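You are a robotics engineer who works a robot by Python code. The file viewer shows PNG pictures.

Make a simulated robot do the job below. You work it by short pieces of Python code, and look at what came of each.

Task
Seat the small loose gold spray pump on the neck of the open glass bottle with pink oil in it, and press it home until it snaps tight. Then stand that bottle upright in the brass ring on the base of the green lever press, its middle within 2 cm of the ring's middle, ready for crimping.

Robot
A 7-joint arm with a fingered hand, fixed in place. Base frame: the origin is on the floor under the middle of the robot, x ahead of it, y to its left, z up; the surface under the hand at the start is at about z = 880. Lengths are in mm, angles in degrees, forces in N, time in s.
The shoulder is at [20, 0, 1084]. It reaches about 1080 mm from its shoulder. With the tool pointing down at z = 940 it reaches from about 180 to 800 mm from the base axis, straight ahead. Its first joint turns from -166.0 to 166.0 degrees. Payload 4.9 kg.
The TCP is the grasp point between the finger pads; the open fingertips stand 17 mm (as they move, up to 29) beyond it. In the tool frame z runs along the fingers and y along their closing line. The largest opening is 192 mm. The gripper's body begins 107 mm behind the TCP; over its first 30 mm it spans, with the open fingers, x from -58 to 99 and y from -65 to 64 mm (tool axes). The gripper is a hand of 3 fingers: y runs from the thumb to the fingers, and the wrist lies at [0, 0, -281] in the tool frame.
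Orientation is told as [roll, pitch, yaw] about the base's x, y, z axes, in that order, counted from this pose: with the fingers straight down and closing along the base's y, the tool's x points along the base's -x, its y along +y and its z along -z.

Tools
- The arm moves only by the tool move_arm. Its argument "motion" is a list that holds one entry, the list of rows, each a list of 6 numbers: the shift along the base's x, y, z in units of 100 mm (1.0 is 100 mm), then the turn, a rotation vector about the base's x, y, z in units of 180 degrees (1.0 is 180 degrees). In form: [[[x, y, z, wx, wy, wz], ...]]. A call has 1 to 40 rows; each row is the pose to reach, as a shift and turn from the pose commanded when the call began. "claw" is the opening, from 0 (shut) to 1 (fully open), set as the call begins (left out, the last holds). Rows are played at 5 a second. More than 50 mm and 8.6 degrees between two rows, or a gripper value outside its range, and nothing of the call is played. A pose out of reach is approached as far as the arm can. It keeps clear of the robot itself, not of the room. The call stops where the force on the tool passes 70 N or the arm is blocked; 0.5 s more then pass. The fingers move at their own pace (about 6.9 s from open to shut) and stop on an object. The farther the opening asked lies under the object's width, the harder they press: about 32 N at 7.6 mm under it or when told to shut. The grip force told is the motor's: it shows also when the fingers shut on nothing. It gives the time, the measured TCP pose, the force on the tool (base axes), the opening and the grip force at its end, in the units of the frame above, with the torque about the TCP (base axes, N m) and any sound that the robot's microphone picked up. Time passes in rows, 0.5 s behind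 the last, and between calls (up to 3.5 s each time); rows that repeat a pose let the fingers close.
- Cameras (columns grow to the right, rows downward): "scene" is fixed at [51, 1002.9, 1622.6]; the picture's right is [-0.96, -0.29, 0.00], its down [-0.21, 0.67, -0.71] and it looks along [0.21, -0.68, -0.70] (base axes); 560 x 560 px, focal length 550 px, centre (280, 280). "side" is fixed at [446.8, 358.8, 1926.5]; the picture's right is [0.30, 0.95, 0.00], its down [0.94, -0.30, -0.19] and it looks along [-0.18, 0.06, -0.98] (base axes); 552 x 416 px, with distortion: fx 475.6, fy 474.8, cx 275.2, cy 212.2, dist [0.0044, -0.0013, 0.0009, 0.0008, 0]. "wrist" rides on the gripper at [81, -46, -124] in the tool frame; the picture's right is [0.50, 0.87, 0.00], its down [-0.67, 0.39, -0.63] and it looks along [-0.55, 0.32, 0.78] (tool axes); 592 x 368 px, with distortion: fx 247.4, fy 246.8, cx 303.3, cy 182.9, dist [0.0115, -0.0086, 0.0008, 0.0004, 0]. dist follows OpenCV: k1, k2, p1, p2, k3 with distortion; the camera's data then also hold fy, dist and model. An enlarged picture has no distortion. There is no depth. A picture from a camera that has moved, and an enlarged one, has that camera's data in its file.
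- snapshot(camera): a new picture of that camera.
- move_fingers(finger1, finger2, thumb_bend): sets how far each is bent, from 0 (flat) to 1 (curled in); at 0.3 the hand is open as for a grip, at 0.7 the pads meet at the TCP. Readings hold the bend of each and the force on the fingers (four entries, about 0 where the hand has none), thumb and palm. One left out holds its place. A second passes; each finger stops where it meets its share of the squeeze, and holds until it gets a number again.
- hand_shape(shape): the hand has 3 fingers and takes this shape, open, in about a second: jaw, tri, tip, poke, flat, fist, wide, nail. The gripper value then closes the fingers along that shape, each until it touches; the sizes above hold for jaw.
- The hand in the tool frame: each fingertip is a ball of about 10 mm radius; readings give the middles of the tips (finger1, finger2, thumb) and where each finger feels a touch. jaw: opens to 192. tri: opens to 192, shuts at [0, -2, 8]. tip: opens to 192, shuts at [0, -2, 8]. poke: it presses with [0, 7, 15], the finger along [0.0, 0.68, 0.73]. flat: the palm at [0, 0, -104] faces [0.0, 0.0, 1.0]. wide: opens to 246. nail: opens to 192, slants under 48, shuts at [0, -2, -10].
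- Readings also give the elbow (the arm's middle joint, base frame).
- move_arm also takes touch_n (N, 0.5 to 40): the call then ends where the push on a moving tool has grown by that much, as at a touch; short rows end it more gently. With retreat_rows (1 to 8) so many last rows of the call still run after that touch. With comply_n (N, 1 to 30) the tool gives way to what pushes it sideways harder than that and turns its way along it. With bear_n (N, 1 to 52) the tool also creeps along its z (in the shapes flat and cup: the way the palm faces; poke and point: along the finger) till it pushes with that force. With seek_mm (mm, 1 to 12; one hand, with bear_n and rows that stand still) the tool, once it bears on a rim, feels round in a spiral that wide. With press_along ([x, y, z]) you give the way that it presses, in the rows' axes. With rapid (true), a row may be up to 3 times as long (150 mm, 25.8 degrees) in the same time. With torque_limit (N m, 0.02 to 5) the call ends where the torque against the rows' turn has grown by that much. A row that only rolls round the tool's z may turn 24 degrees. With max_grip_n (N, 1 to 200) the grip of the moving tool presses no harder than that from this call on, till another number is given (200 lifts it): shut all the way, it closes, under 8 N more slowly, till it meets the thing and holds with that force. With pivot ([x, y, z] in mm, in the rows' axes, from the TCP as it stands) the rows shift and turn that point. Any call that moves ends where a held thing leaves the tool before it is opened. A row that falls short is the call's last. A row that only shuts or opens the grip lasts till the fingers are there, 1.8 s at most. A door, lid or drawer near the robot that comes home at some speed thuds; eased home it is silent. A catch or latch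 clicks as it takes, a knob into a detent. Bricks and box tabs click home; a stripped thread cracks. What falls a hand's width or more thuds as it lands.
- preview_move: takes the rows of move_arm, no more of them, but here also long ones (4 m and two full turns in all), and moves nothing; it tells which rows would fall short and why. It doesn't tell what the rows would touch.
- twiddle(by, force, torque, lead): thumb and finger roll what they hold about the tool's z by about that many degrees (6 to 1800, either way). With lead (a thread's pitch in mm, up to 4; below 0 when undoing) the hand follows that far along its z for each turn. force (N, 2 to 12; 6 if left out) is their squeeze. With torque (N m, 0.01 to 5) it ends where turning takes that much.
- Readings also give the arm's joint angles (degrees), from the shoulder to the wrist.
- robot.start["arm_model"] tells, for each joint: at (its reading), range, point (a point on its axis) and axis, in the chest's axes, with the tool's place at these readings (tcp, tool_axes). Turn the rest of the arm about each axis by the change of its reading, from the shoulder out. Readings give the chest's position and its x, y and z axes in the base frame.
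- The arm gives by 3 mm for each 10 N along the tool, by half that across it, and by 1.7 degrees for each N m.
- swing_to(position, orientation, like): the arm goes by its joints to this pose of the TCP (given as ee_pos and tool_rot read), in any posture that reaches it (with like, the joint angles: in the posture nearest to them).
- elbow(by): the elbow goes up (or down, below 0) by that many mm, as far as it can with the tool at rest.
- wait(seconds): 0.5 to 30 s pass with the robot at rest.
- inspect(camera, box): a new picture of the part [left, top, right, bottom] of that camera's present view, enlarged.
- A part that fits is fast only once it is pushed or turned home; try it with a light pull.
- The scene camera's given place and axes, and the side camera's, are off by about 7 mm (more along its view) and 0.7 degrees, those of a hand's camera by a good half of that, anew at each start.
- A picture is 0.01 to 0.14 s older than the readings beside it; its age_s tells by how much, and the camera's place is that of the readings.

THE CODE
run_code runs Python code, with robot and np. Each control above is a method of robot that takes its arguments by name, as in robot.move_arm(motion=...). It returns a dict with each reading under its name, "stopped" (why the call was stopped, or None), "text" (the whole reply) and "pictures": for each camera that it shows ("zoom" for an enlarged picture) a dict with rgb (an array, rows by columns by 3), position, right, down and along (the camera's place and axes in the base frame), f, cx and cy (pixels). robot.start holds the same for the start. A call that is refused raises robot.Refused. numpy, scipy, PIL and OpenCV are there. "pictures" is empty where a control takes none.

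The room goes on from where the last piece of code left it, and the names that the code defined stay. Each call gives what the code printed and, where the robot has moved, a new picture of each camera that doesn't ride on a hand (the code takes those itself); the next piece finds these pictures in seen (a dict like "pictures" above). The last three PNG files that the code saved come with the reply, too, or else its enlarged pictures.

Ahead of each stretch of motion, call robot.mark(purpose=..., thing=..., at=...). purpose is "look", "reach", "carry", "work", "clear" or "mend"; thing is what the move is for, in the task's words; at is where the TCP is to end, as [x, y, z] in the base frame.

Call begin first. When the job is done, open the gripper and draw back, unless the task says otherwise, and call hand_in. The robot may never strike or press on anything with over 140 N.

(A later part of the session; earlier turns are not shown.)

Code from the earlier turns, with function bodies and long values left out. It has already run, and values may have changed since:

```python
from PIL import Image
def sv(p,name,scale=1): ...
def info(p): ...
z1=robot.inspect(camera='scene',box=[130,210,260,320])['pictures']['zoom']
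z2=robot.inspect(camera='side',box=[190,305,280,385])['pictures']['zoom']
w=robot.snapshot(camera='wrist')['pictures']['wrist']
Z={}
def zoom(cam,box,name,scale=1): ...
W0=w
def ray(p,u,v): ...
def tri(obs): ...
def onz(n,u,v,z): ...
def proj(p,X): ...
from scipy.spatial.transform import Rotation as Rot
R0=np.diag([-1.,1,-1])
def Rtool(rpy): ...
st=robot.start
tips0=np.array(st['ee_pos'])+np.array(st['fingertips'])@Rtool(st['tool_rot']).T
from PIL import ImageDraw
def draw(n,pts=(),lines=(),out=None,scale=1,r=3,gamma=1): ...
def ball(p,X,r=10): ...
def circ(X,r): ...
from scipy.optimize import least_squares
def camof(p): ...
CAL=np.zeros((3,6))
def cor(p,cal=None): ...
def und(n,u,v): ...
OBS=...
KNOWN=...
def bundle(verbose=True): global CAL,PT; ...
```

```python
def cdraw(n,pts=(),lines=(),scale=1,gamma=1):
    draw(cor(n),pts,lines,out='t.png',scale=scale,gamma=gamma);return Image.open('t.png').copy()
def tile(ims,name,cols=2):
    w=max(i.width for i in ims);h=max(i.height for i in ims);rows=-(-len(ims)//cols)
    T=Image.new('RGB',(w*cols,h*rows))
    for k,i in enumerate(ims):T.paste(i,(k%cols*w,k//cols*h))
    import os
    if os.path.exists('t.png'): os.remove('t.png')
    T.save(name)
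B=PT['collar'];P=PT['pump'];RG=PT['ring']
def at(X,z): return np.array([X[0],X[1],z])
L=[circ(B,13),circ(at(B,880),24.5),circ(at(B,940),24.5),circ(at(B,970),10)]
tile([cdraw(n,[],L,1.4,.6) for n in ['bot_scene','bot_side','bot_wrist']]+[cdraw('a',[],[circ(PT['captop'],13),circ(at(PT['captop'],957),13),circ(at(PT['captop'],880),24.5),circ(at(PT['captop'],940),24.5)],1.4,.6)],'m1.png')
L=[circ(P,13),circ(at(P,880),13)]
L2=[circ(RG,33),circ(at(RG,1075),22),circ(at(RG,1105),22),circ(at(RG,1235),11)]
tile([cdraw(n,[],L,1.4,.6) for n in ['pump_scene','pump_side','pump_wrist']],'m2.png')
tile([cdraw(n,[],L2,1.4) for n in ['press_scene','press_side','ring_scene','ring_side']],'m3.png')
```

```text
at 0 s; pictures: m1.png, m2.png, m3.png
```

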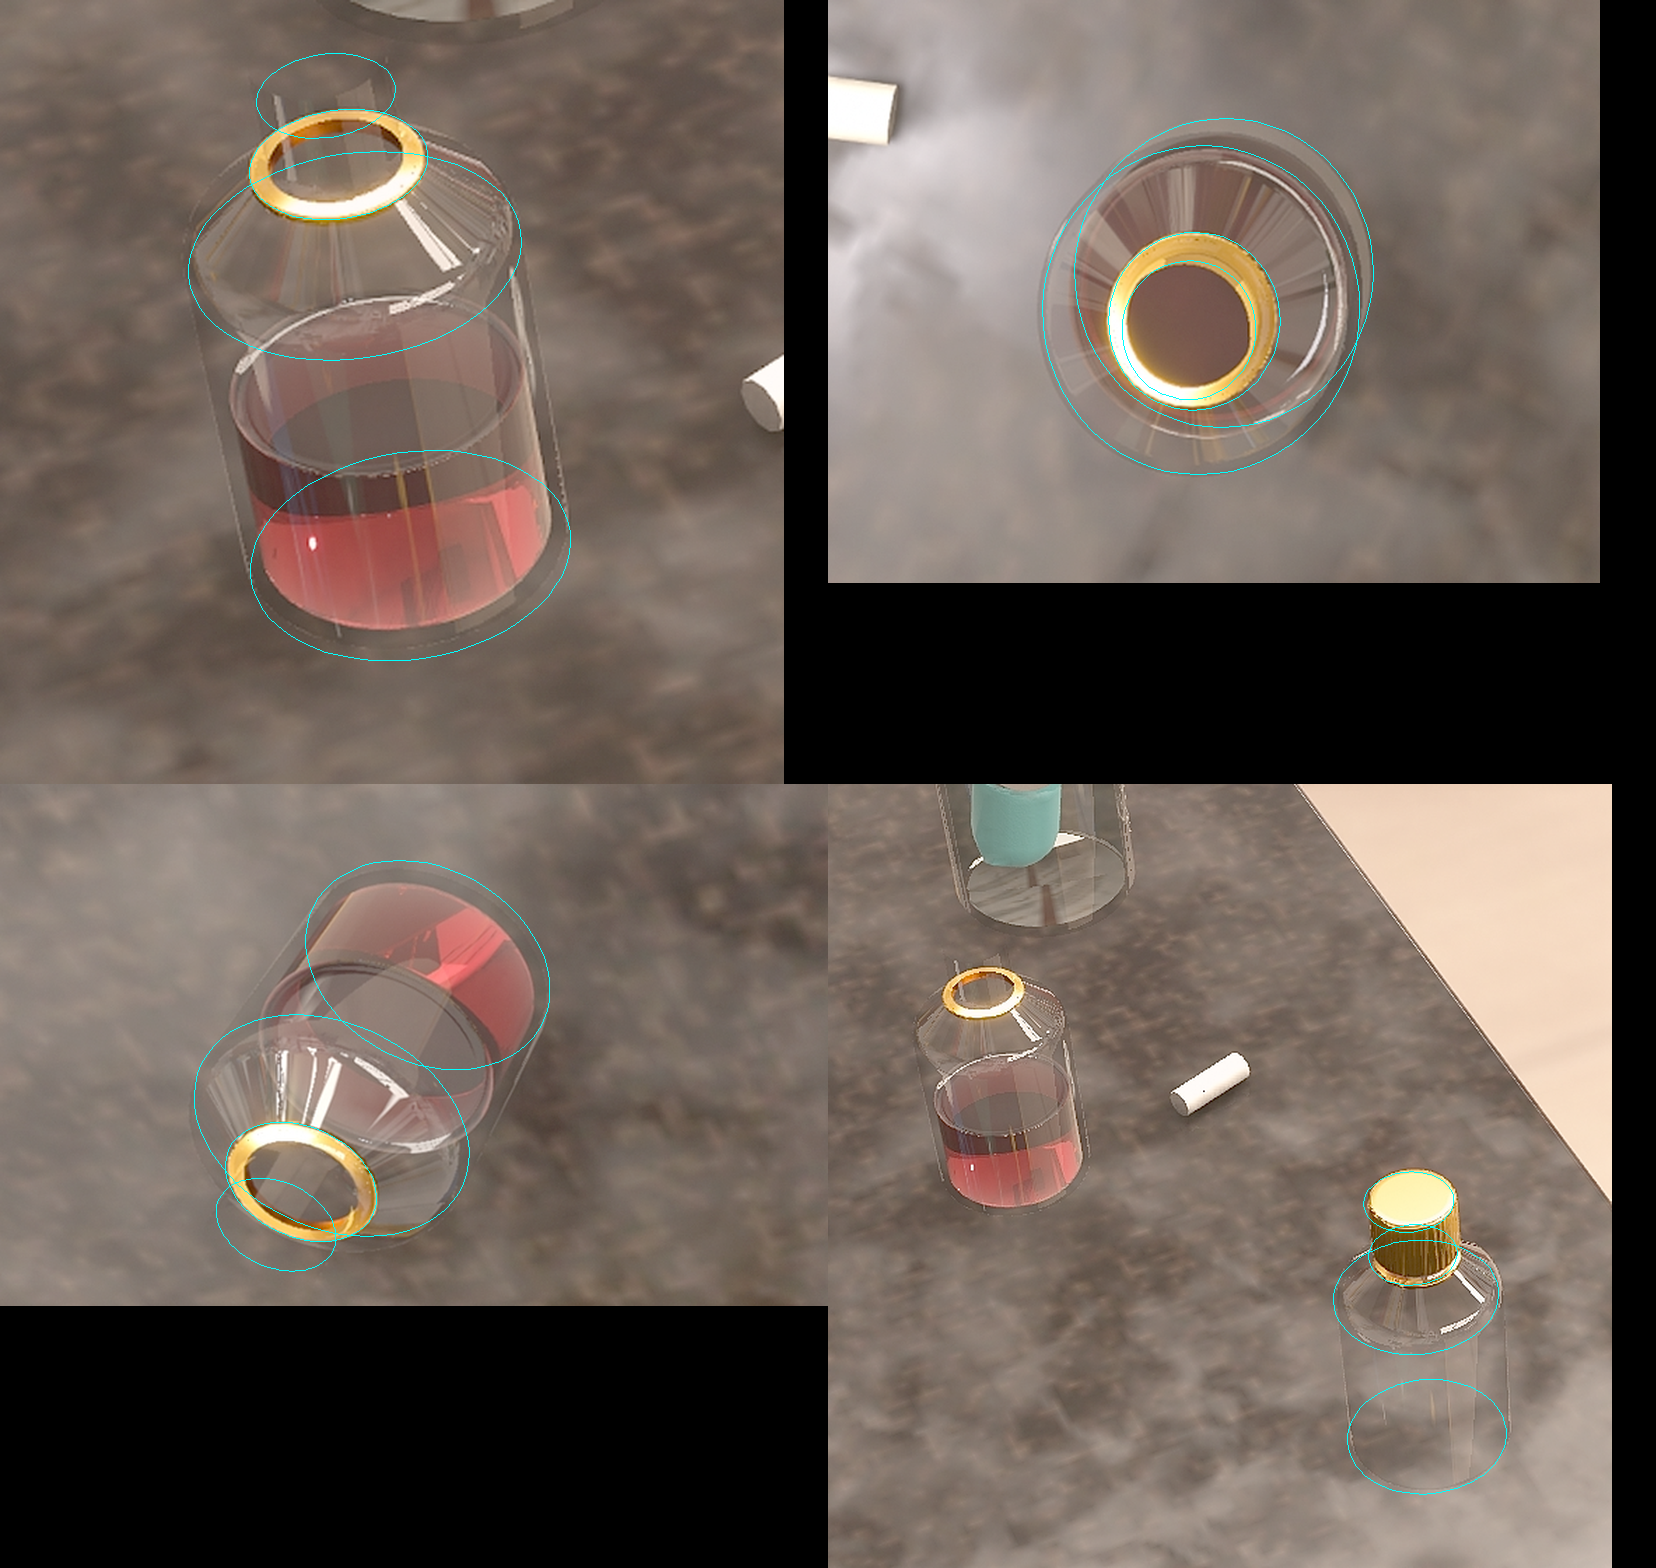

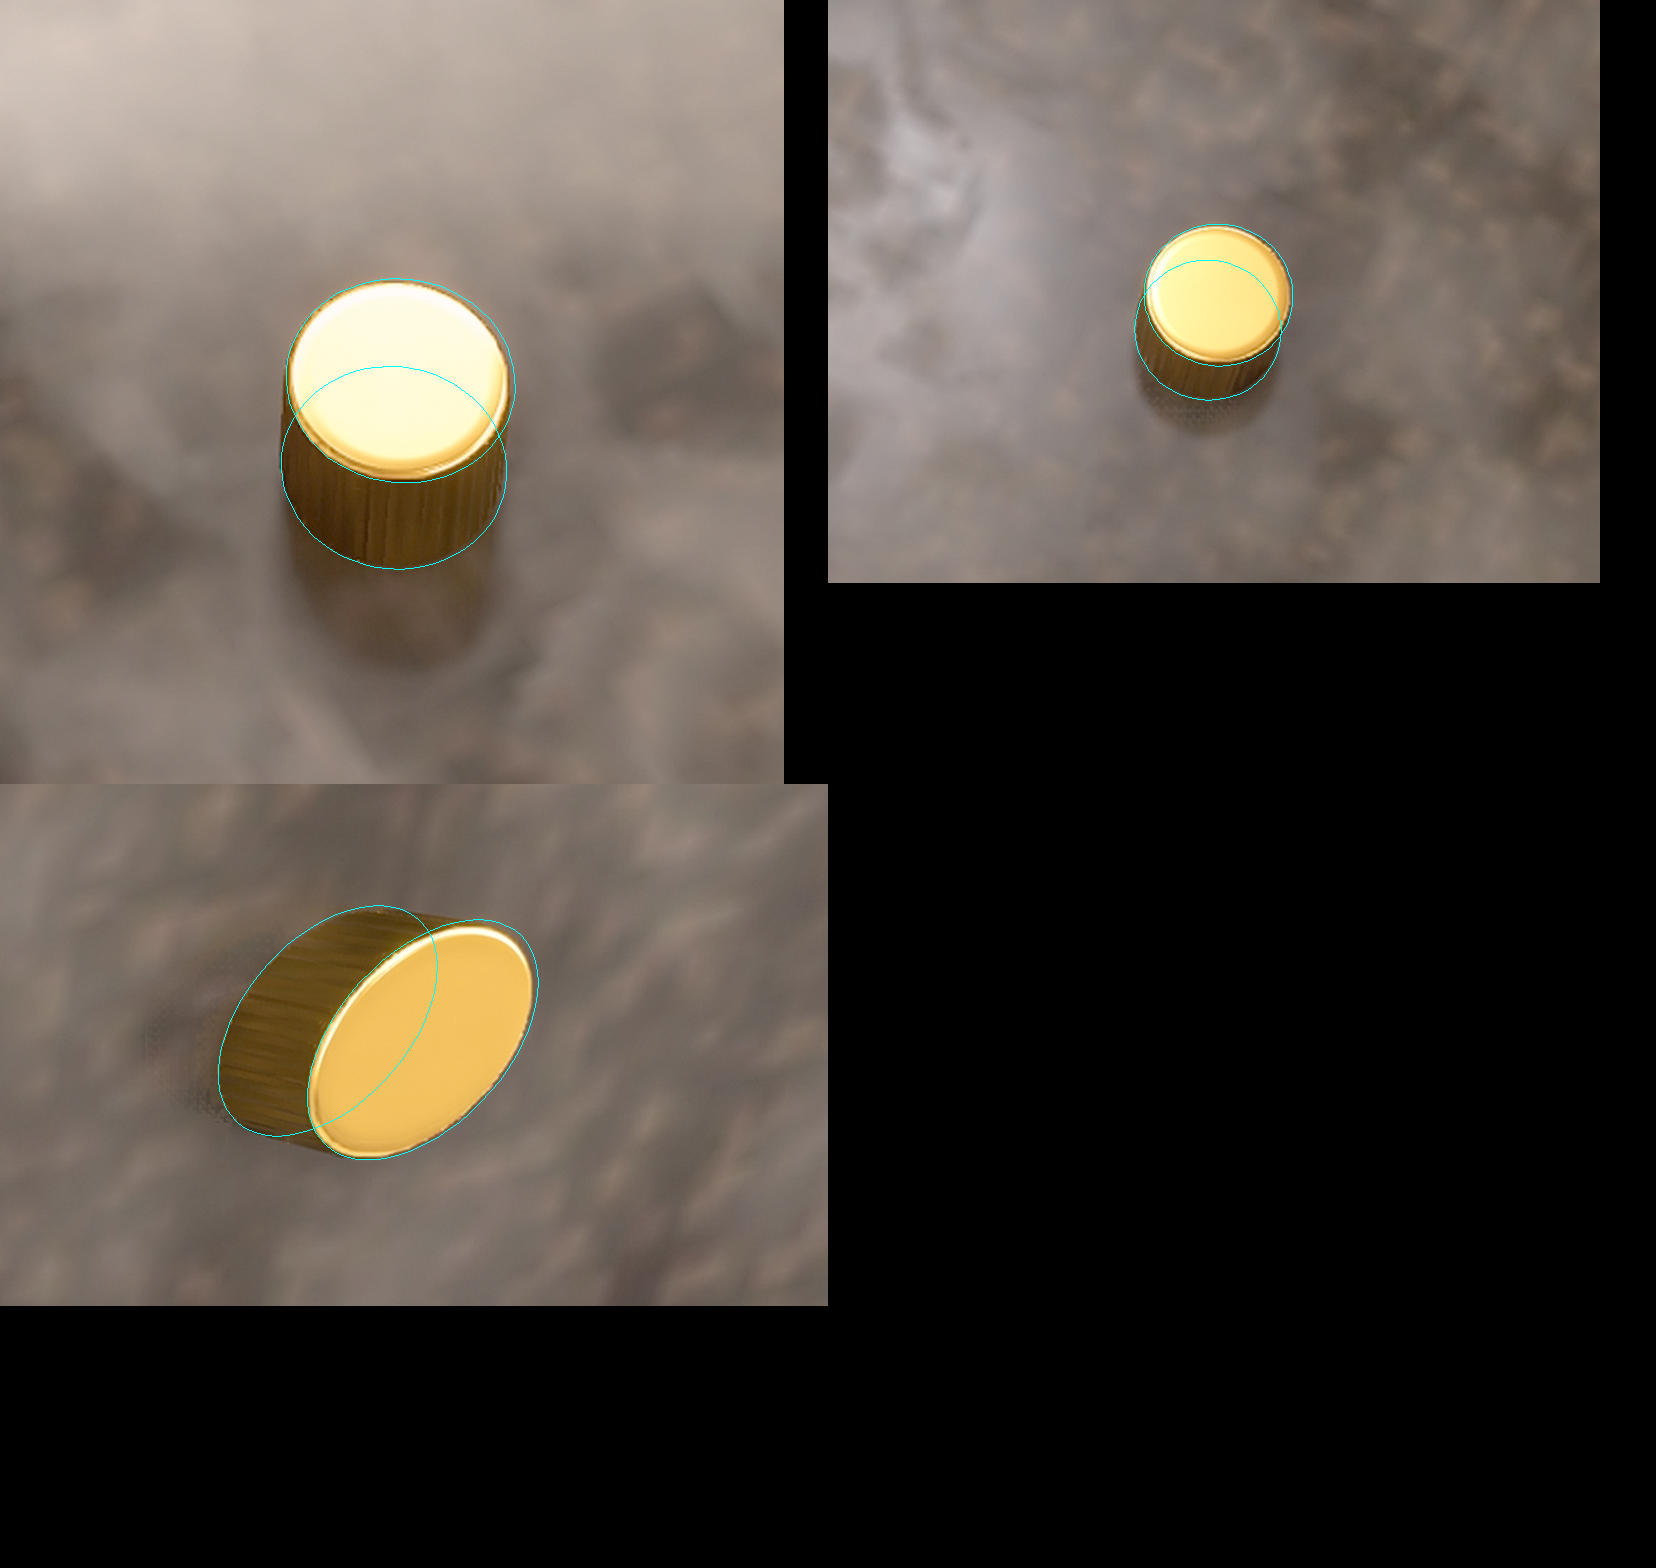

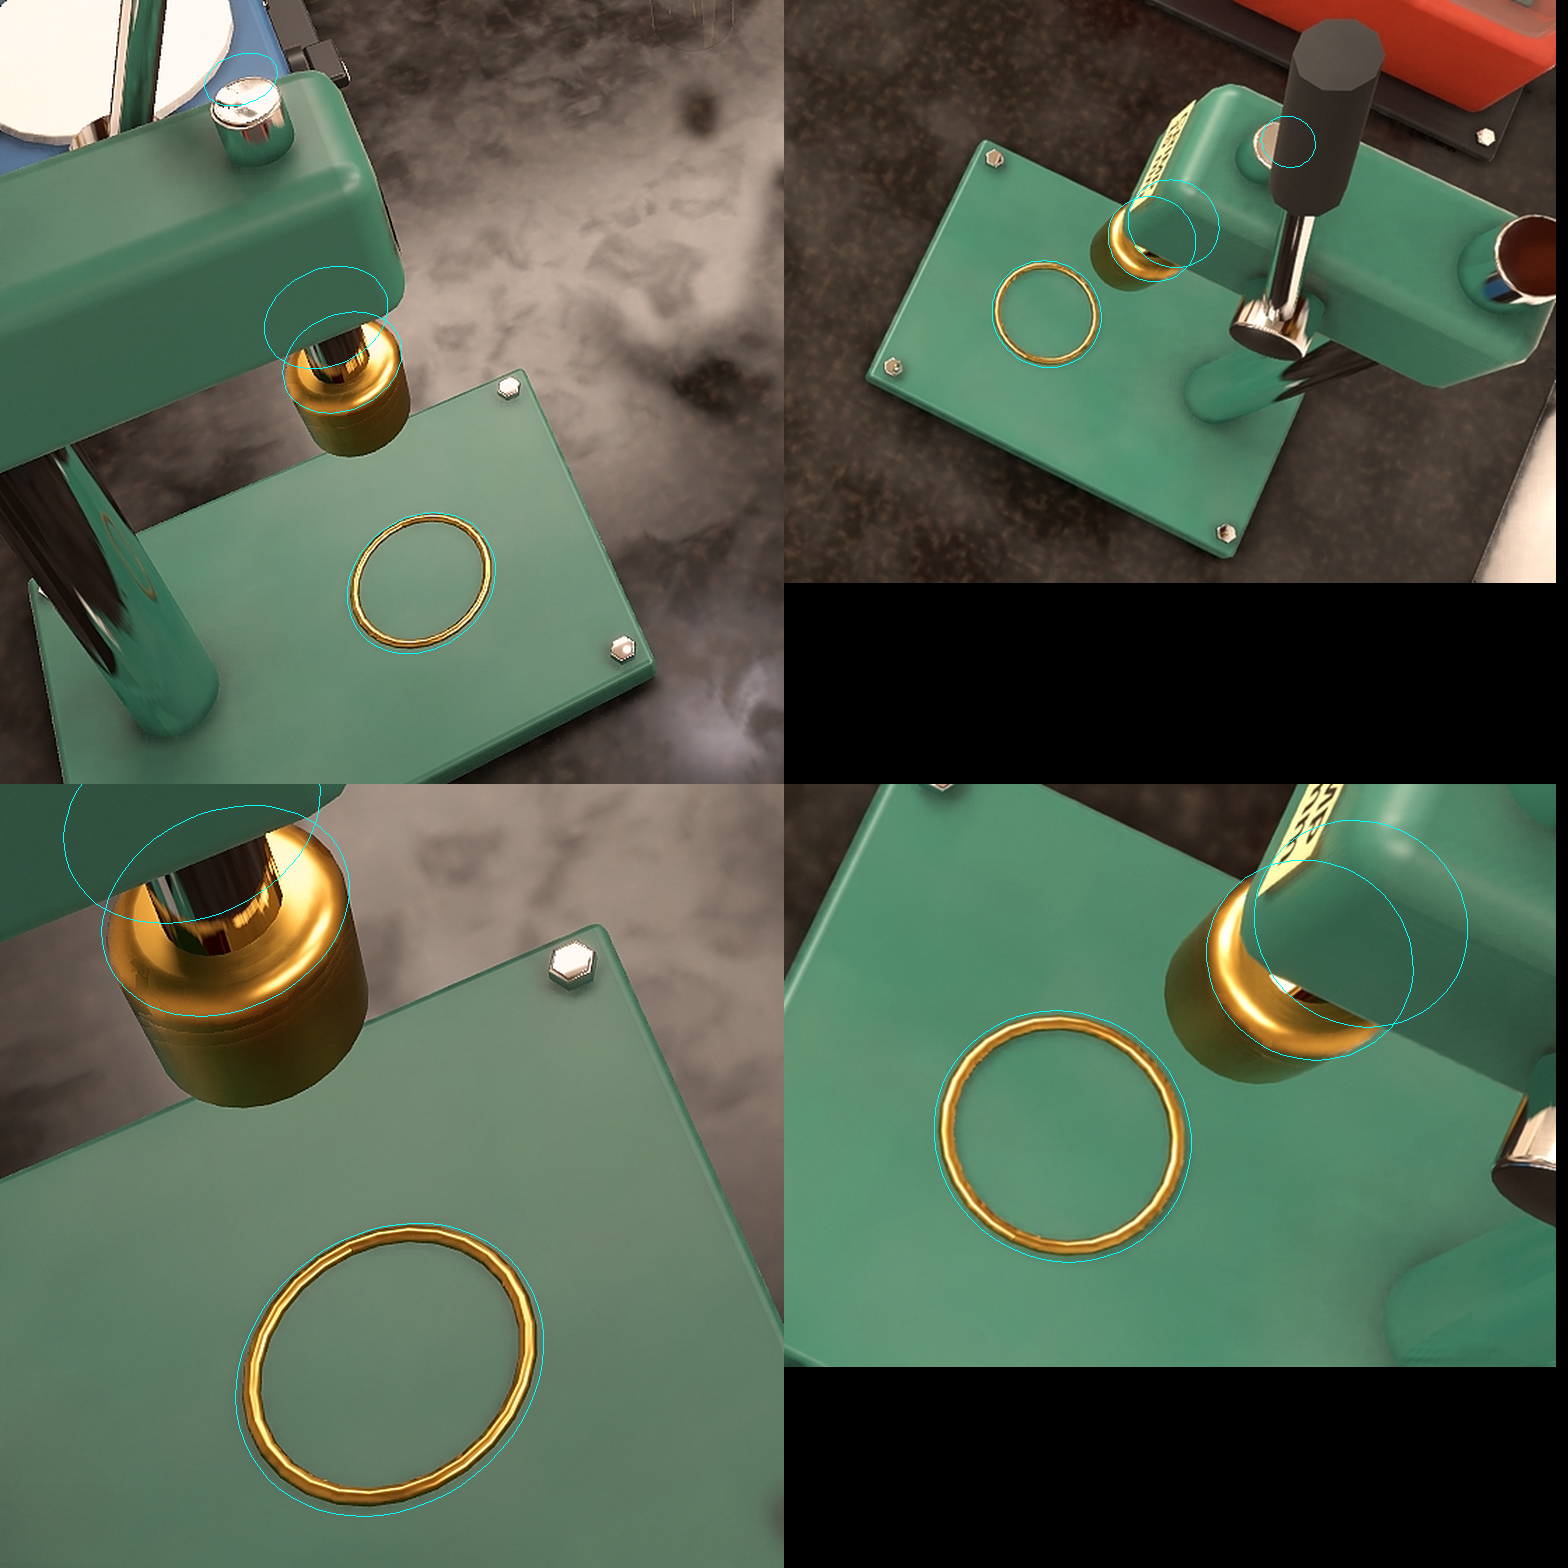

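```python
from scipy.interpolate import CubicSpline
CMD={'p':np.array(st['ee_pos'],float),'R':Rtool([0,0,0])}
def show(r):
    for k in ['stopped','time_s','ee_pos','tool_rot','ft_force','ft_torque','opening','finger_force','bend','finger forces','fingertips','joint angles']:
        print(k,r.get(k))
def torows(poses):
    return [list(map(float,np.r_[(p-CMD['p'])/100,Rot.from_matrix(R@CMD['R'].T).as_rotvec()/np.pi])) for p,R in poses]
def bez(C,s):
    C=[np.array(c,float) for c in C]
    while len(C)>1: C=[a*(1-s)+b*s for a,b in zip(C,C[1:])]
    return C[0]
def ease(t): return .5-.5*np.cos(np.pi*np.clip(t,0,1))
def path(ctrl,R=None,n=10,rs=(0,1)):
    R=CMD['R'] if R is None else R
    rv=Rot.from_matrix(R@CMD['R'].T).as_rotvec()
    return [(bez([CMD['p']]+list(ctrl),ease(k/n)),Rot.from_rotvec(rv*ease((k/n-rs[0])/(rs[1]-rs[0]))).as_matrix()@CMD['R']) for k in range(1,n+1)]
LAST=st
def play(poses,**kw):
    global LAST
    r=robot.move_arm(motion=[torows(poses)],**kw);LAST=r
    CMD['p'],CMD['R']=np.array(poses[-1][0]),poses[-1][1]
    print(r['text']);return r
tgt=[135.7,570.3,960]
ps=path([[170,530,1090],[135.7,570.3,1030],tgt],Rtool([0,0,-45]),20)
print(robot.preview_move(motion=[torows(ps)])['text'])
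robot.mark(purpose='reach',thing='gold spray pump',at=[135.7,570.3,906])
r=play(ps,claw=0.25)
Z['W1']=robot.snapshot(camera='wrist')['pictures']['wrist'];sv(Z['W1'],'W1.png',2);S1=r
```

```text
every row is in reach
fingertips at the last pose, as now bent (base frame): [[109.0, 673.0, 953.0], [237.0, 544.0, 953.0], [61.0, 496.0, 953.0]]
time_s: 4.3
ee_pos: [134.6, 571.4, 959.5]
tool_rot: [0.0, 0.2, -44.9]
ft_force: [0.2, 1.0, 0.3]
ft_torque: [-0.01, 0.01, 0.05]
opening: 47.4
finger_force: 0.1
shape: jaw
bend: [0.6, 0.6, 0.6]
finger forces: [0.0, 0.0, 0.0, 0.0, 0.0, 0.0]
fingertips: [[29.4, 16.5, 8.6], [-29.3, 16.8, 7.7], [0.0, -33.6, 8.0]]
joint angles: [-85.3, 16.2, 16.5, 83.0, 0.1, 64.2, 40.1]
elbow: [32.9, 180.9, 1390.3]
joints allow a turn about the tool's z of: [130.0, -210.0]
chest position: [1.2, -0.8, 1083.5]
chest axes: [[1.0, 0.0002, 0.0], [-0.0002, 1.0, -0.0001], [0.0, 0.0001, 1.0]]
at 4 s; pictures: scene, side, W1.png
```

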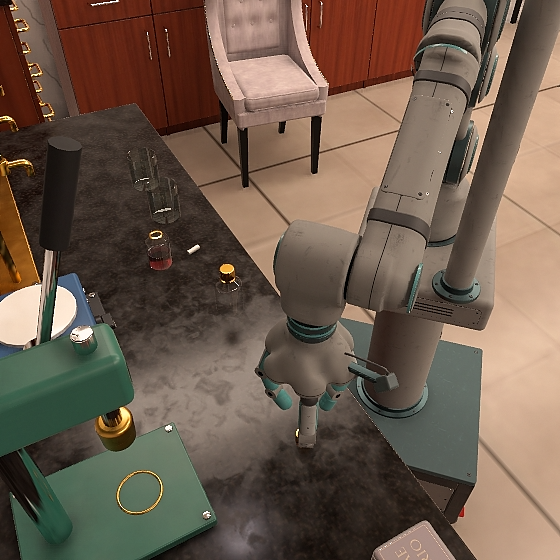

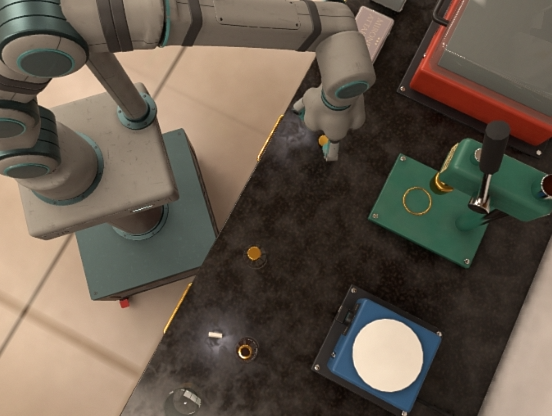

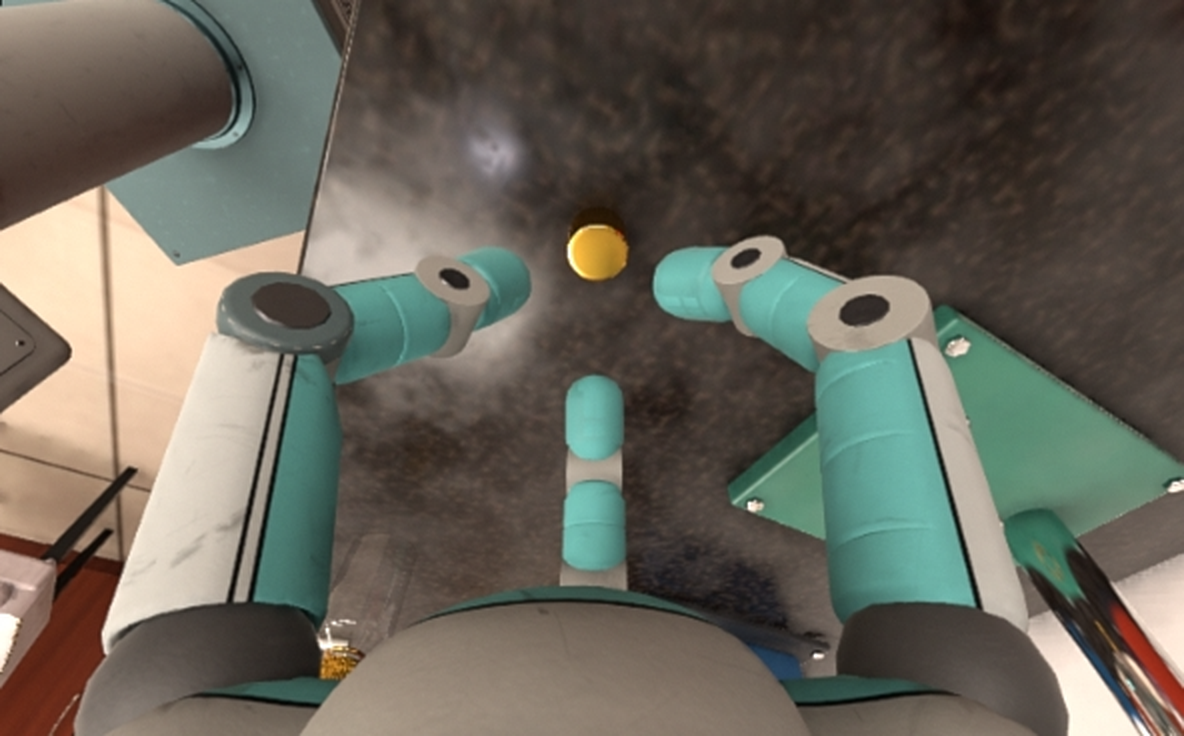

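```python
def zoom(cam,box,name,scale=1):
    p=robot.inspect(camera=cam,box=[int(b) for b in box])['pictures']['zoom']; Z[name]=p; return Image.fromarray(p['rgb'].astype(np.uint8))
ims=[zoom('wrist',[249,92,347,153],'w1_pump'),zoom('wrist',[355,145,545,265],'w1_bolt'),zoom('wrist',[195,105,405,235],'w1_tips'),zoom('scene',[245,345,375,465],'s1_hand')]
tile(ims,'m1.png');print([i.size for i in ims])
ims=[zoom('side',[225,232,285,277],'cap_side'),zoom('scene',[198,250,258,310],'cap_scene'),zoom('scene',[115,135,215,235],'beak_scene'),zoom('side',[150,370,215,415],'beak_side')]
tile(ims,'m2.png')
```

```text
[(592, 373), (592, 373), (592, 373), (560, 560)]
at 4 s; pictures: m1.png, m2.png
```

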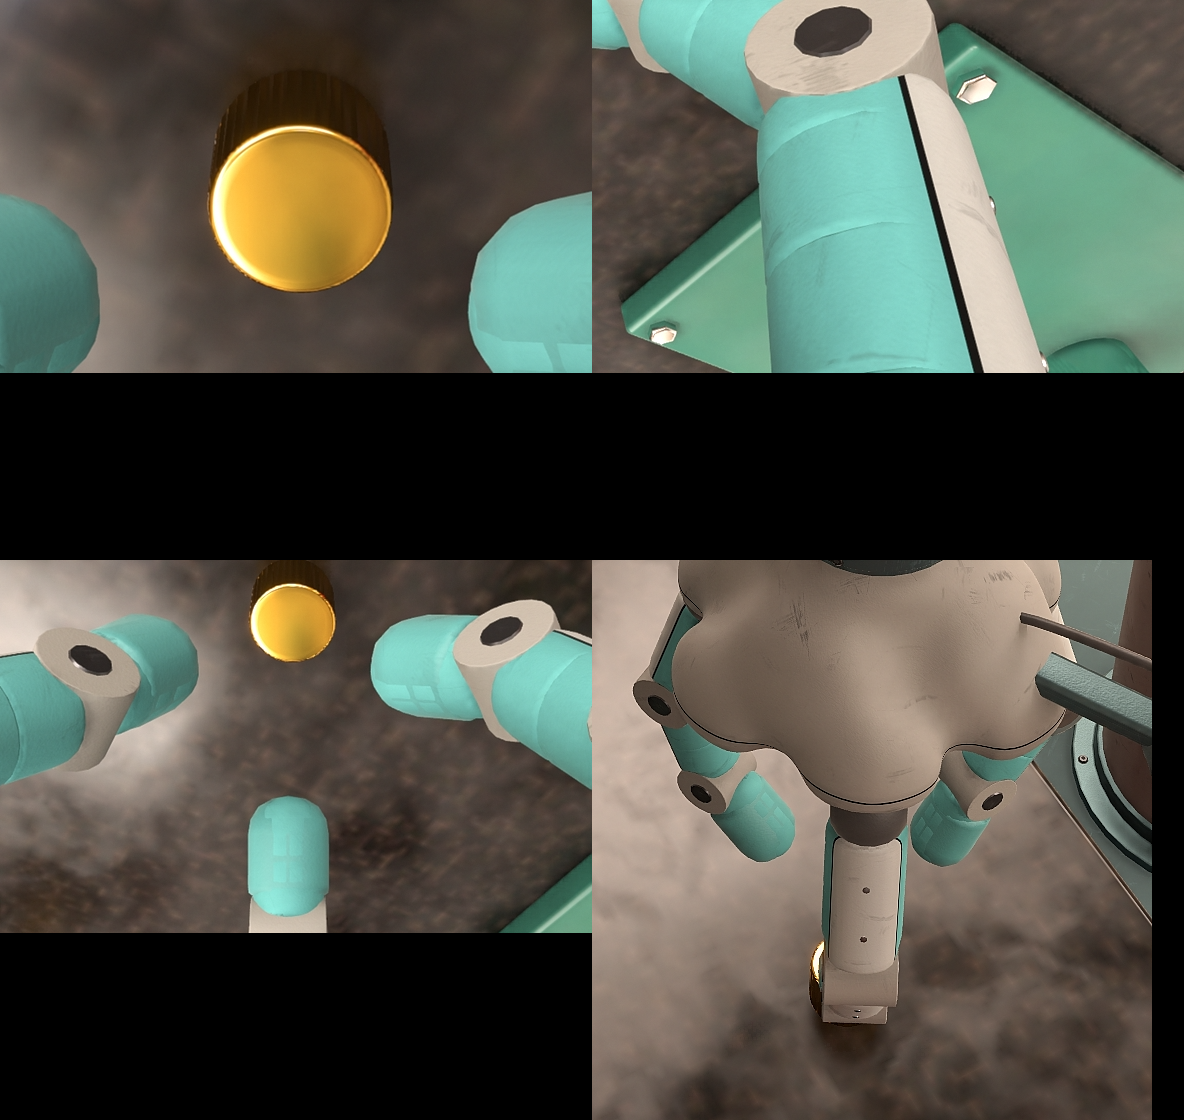

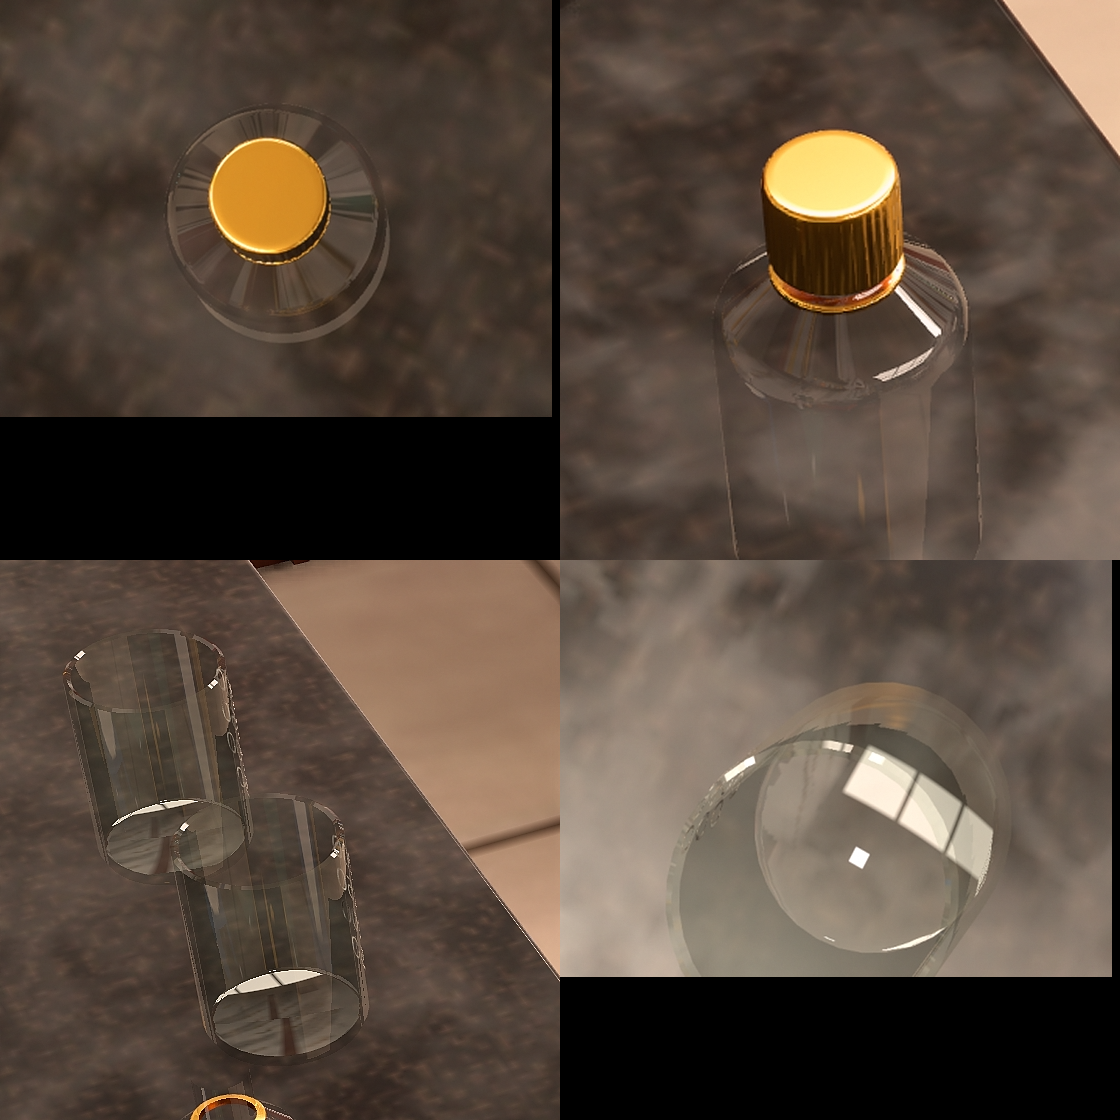

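```python
def tipsb(r): return np.array(r['ee_pos'])+np.array(r['fingertips'])@Rtool(r['tool_rot']).T
def totool(r,X): return (np.array(X)-np.array(r['ee_pos']))@Rtool(r['tool_rot'])
t1=tipsb(S1)
OBS['pump'].append(('w1_pump',301,209.5))
OBS['bolt1'].append(('w1_bolt',71,336));OBS['bolt2'].append(('w1_bolt',388,91))
OBS['captop']=[('cap_scene',271,175),('cap_wrist',271,273),('cap_side',268,195)]
KNOWN+=[(t1[2],'w1_tips',148,104,1),(t1[0],'w1_tips',422,106,1),(t1[1],'w1_tips',288.5,277,.7),(t1[1],'s1_hand',172,271,1),(t1[2],'s1_hand',350,275,1)]
bundle()
print('pump by wrist',onz(cor('w1_pump'),301,209.5,899))
print('beakers',onz(cor('beak_scene'),287,458,880),onz(cor('beak_scene'),176,283,880))
# finger joint caps (f1: side faces offset ~ 11-13mm)
for nm,(u,v),off in [('pip',(865/2,310/2),13),('dip',(746/2,258/2),11),('base',(935/2,680/2),0)]:
    o,d=ray(cor('W1'),u,v);o=totool(S1,o);d=d@Rtool(S1['tool_rot'])
    n=np.array([.5,-.866,0]);X=o+d*(off-o@n)/(d@n);print(nm,X@[.866,.5,0],X[2])
print(totool(S1,tri([(cor('W1'),453/2,278/2),(cor('s1_hand'),400,241)])[0]))
tile([cdraw(n,[],[ball(cor(n),t) for t in t1]+[circ(PT['pump'],12.8),circ(at(PT['pump'],880),12.8)],1.4) for n in ['w1_tips','w1_pump','s1_hand']],'m1.png')
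```

```text
[[ 2.45 -6.22 -7.46  0.88  0.48 -0.32]
 [-2.91 -0.17  1.25 -0.31  0.04 -0.01]
 [ 1.38  1.89 -2.58  0.17  0.58  0.14]] cost 13.448155926502004
pump [134.  572.6 896.7] [0.7 0.6 1.3]
collar [517.3 272.4 954.6] [1.3 1.1 1.7]
ring [328.5 725.3 892.1] [1.1 0.8 1.7]
captop [339.6 346.4 978.5] [0.8 0.7 1.3]
bolt1 [332.2 623.7 896.3] [0.9 0.7 1.3]
bolt2 [227.4 728.3 897.3] [0.9 0.6 1.4]
bolt3 [486.4 778.9 895.6] [1.3 1.5 2.7]
white [470.7 215.3 882. ] [1.4 1.4 2.2]
[-0.4  0.2 -0.1 -0.3 -0.  -0.2 -0.1  0.2  0.   0.4  0.2 -0.4 -0.7  0.3
  0.  -0.   0.   0.  -0.2 -0.1  0.4 -0.2 -0.2  0.2  0.3  0.4  0.1  0.8
  0.6 -0.3 -0.3  0.4 -0.2  0.4 -0.  -0.5 -0.4  0.4 -0.1  0.3  0.3 -0.
  0.1 -0.2  0.3  0.2  0.1 -0.3 -0.2 -0.6  0.7 -0.7  0.5 -0.3 -0.8 -0.7
  0.1 -0.5  0.2 -0.8 -0.6 -0.3  0.6 -0.   1.4  1.  -1.  -0.1 -0.1 -0.2
  1.1 -1.  -0.7 -0.2]
pump by wrist [132.9 573.  899. ]
beakers [575.2 127.1 880. ] [674.3  28.6 880. ]
pip 66.76086335515853 -50.001270834227455
dip 52.24210793002986 -11.152185263009244
base 50.52757841567003 -104.64575102084382
[  8.89768062 -46.65367322 -13.76902518]
at 4 s; pictures: m1.png
```

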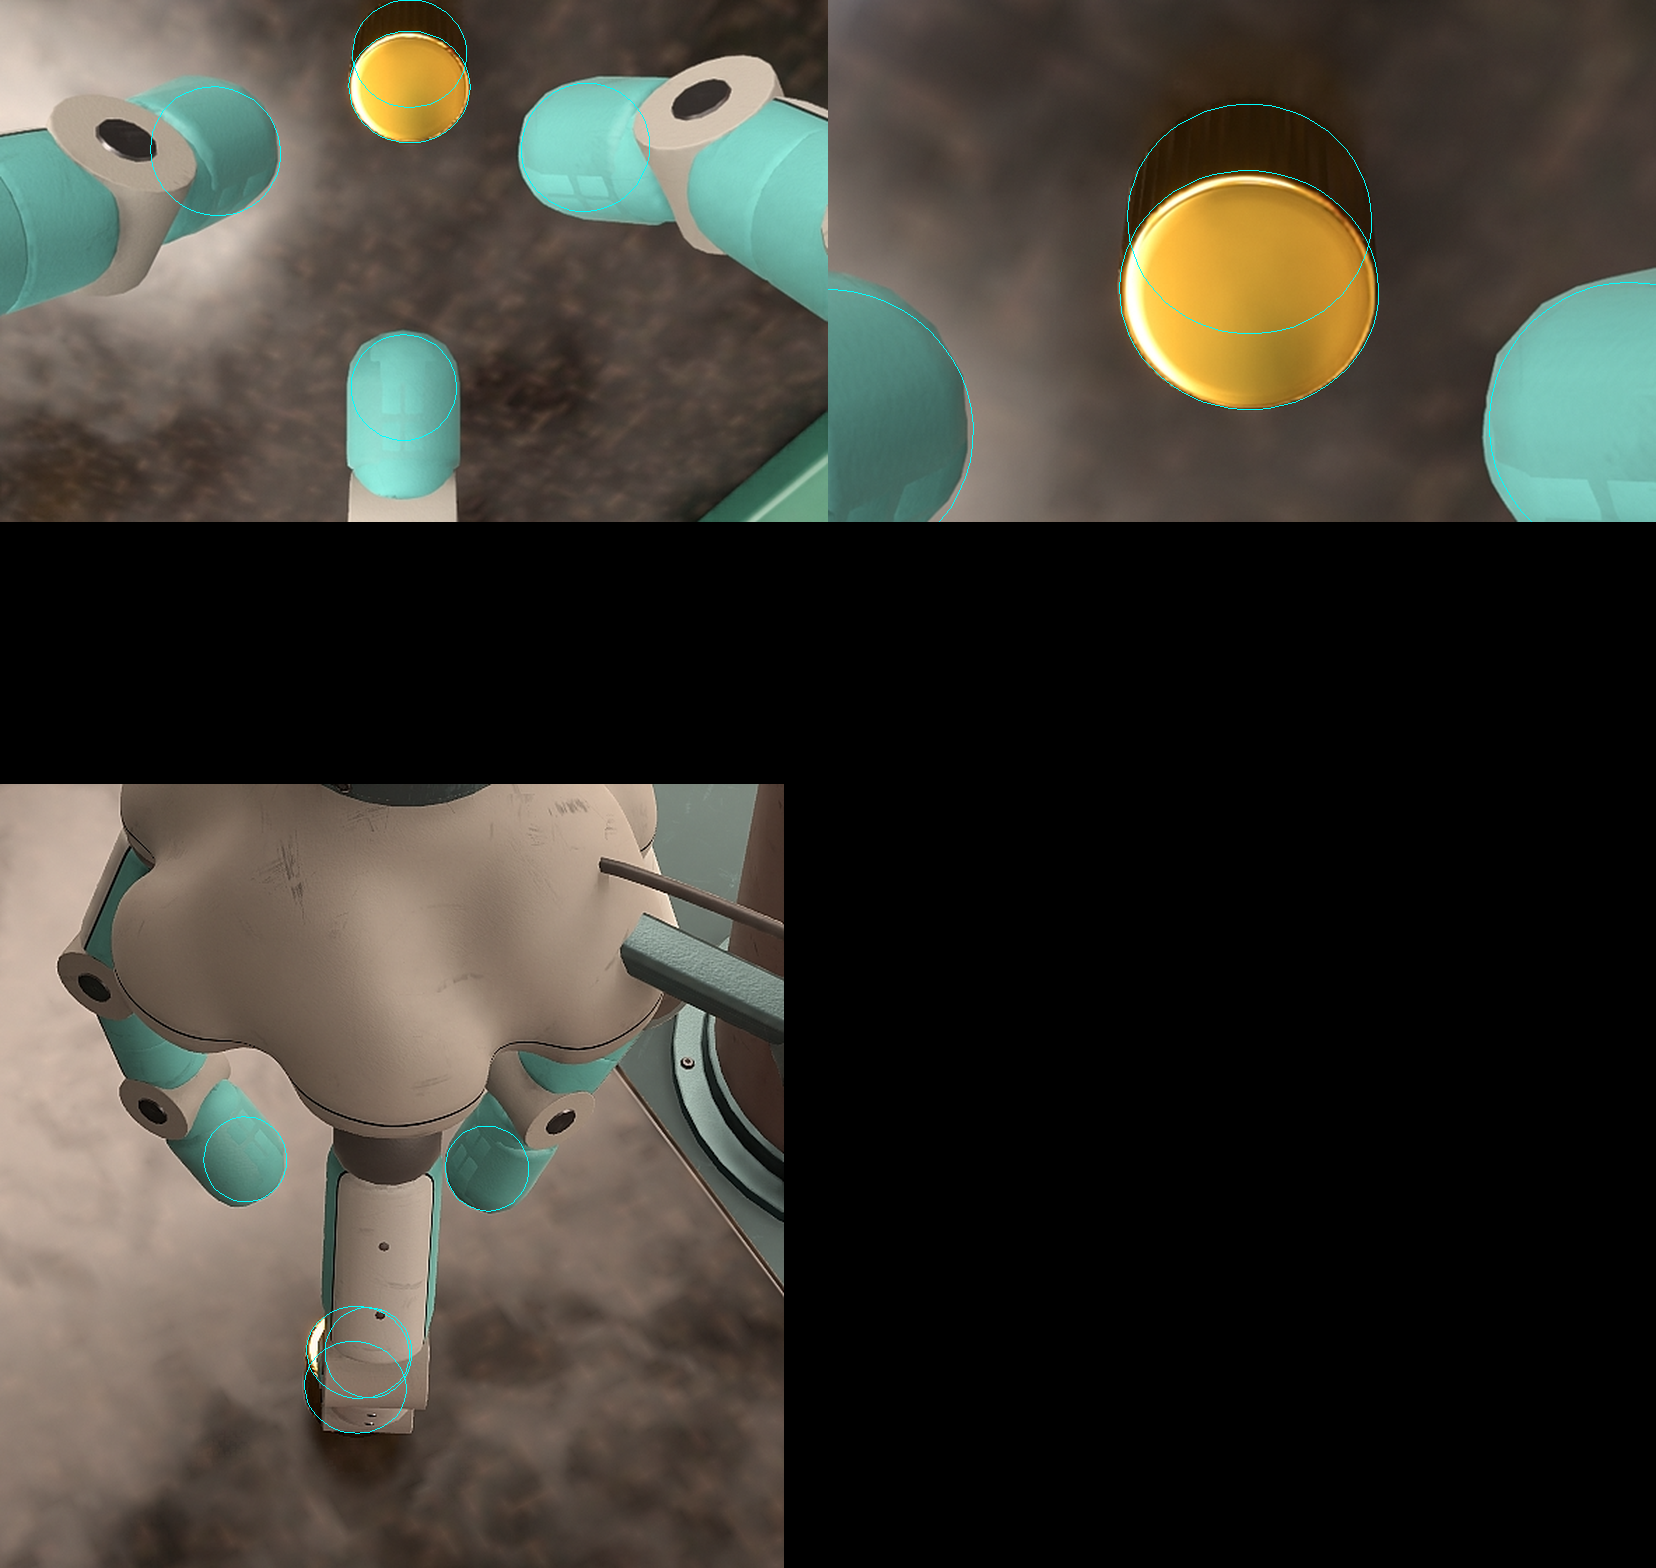

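```python
robot.mark(purpose='reach',thing='gold spray pump',at=[134,572.6,898.5])
r=play(path([[134.9,571.7,898.8]],None,8),claw=0.21)
if abs(r['ft_force'][2])<6 and np.linalg.norm(np.array(r['ee_pos'][:2])-PT['pump'][:2])<2.5:
    r=play([(CMD['p'],CMD['R'])],claw=0.0)
S2=r
tile([zoom('wrist',[225,105,375,215],'w2'),zoom('scene',[260,385,350,475],'s2')],'m1.png')
```

```text
time_s: 6.4
ee_pos: [135.4, 572.5, 899.6]
tool_rot: [0.1, 0.1, -44.8]
ft_force: [-0.6, -0.2, -0.3]
ft_torque: [-0.01, -0.01, -0.04]
opening: 41.1
finger_force: 0.0
shape: jaw
bend: [0.62, 0.62, 0.61]
finger forces: [0.1, 0.0, 0.0, 0.0, 0.0, 0.0]
fingertips: [[25.0, 14.8, 7.1], [-25.4, 14.8, 7.1], [0.0, -29.9, 6.4]]
joint angles: [-85.3, 18.9, 19.4, 84.0, 0.1, 57.6, 40.1]
elbow: [36.1, 200.5, 1369.9]
joints allow a turn about the tool's z of: [130.0, -210.0]
chest position: [1.2, -0.8, 1083.5]
chest axes: [[1.0, 0.0002, 0.0], [-0.0002, 1.0, -0.0001], [0.0, 0.0001, 1.0]]
time_s: 7.9
ee_pos: [135.5, 572.4, 899.6]
tool_rot: [0.1, 0.1, -44.8]
ft_force: [0.2, 1.0, 0.2]
mean force: [0.0, -0.04, 0.05]
ft_torque: [0.0, 0.0, 0.01]
opening: 23.5
finger_force: 31.4
shape: jaw
bend: [0.67, 0.67, 0.65]
finger forces: [29.2, 27.8, 0.0, 0.0, 28.4, 0.1]
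fingertips: [[15.6, 9.8, 6.3], [-15.4, 8.8, 6.5], [0.2, -18.6, 5.2]]
touch: [[10.9, 6.8, 6.2], [-10.8, 6.6, 6.2], [1.5, -12.3, 5.7]]
joint angles: [-85.3, 18.9, 19.4, 84.0, 0.1, 57.6, 40.1]
elbow: [36.8, 201.9, 1372.3]
joints allow a turn about the tool's z of: [130.0, -210.0]
chest position: [1.2, -0.8, 1083.5]
chest axes: [[1.0, 0.0002, 0.0], [-0.0002, 1.0, -0.0001], [0.0, 0.0001, 1.0]]
at 8 s; pictures: scene, side, m1.png
```

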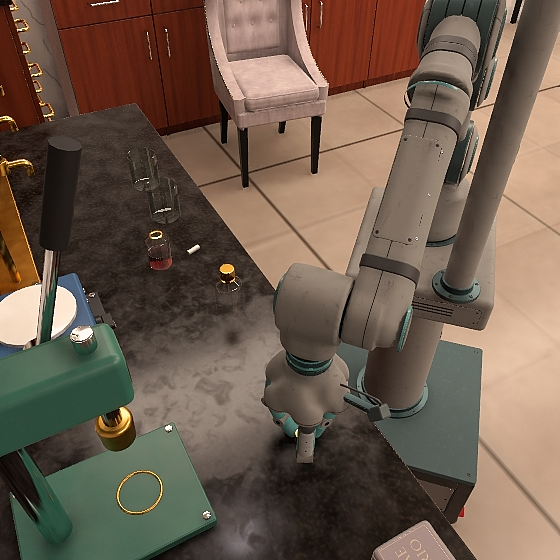

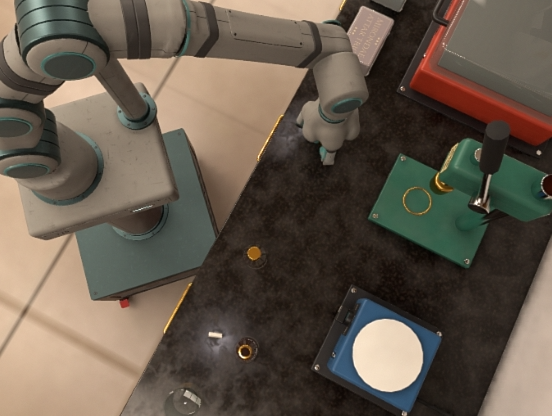

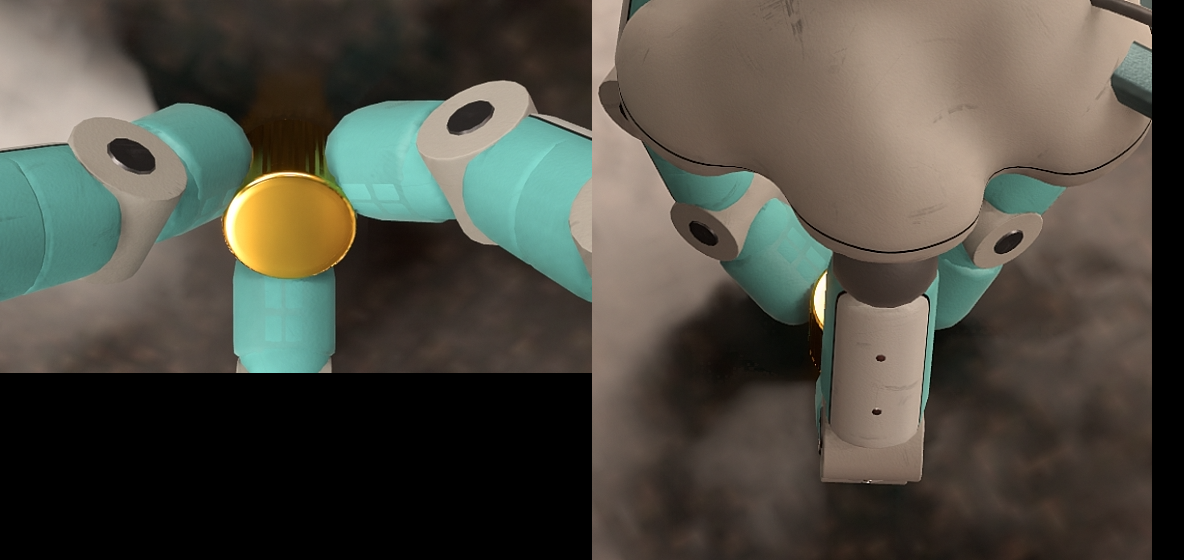

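```python
zoom('wrist',[249,128,347,189],'w2b')
def tobase(r,X): return np.array(r['ee_pos'])+np.array(X)@Rtool(r['tool_rot']).T
for z in [897,899,901,903,905,907]:
    X=onz(cor('w2'),289,225.5,z);print(z,totool(S2,X).round(1), np.linalg.norm(onz(cor('w2'),222,225,z)-onz(cor('w2'),357,225,z)))
L=[tobase(S2,circ([0,0,z],12.7)) for z in (-3,16)]
tile([cdraw('w2b',tobase(S2,S2['touch']),L,2,.6),cdraw('w2b',[],[],2,.5)],'m1.png',1)
```

```text
897 [-0.5  0.6  2.6] 25.882233288493477
899 [ 0.7 -0.1  0.6] 25.46998233214926
901 [ 2.  -0.8 -1.4] 25.057733337235476
903 [ 3.3 -1.5 -3.4] 24.645486402179262
905 [ 4.5 -2.2 -5.4] 24.233241632105248
907 [ 5.8 -2.9 -7.4] 23.82099913941479
at 8 s; pictures: m1.png
```

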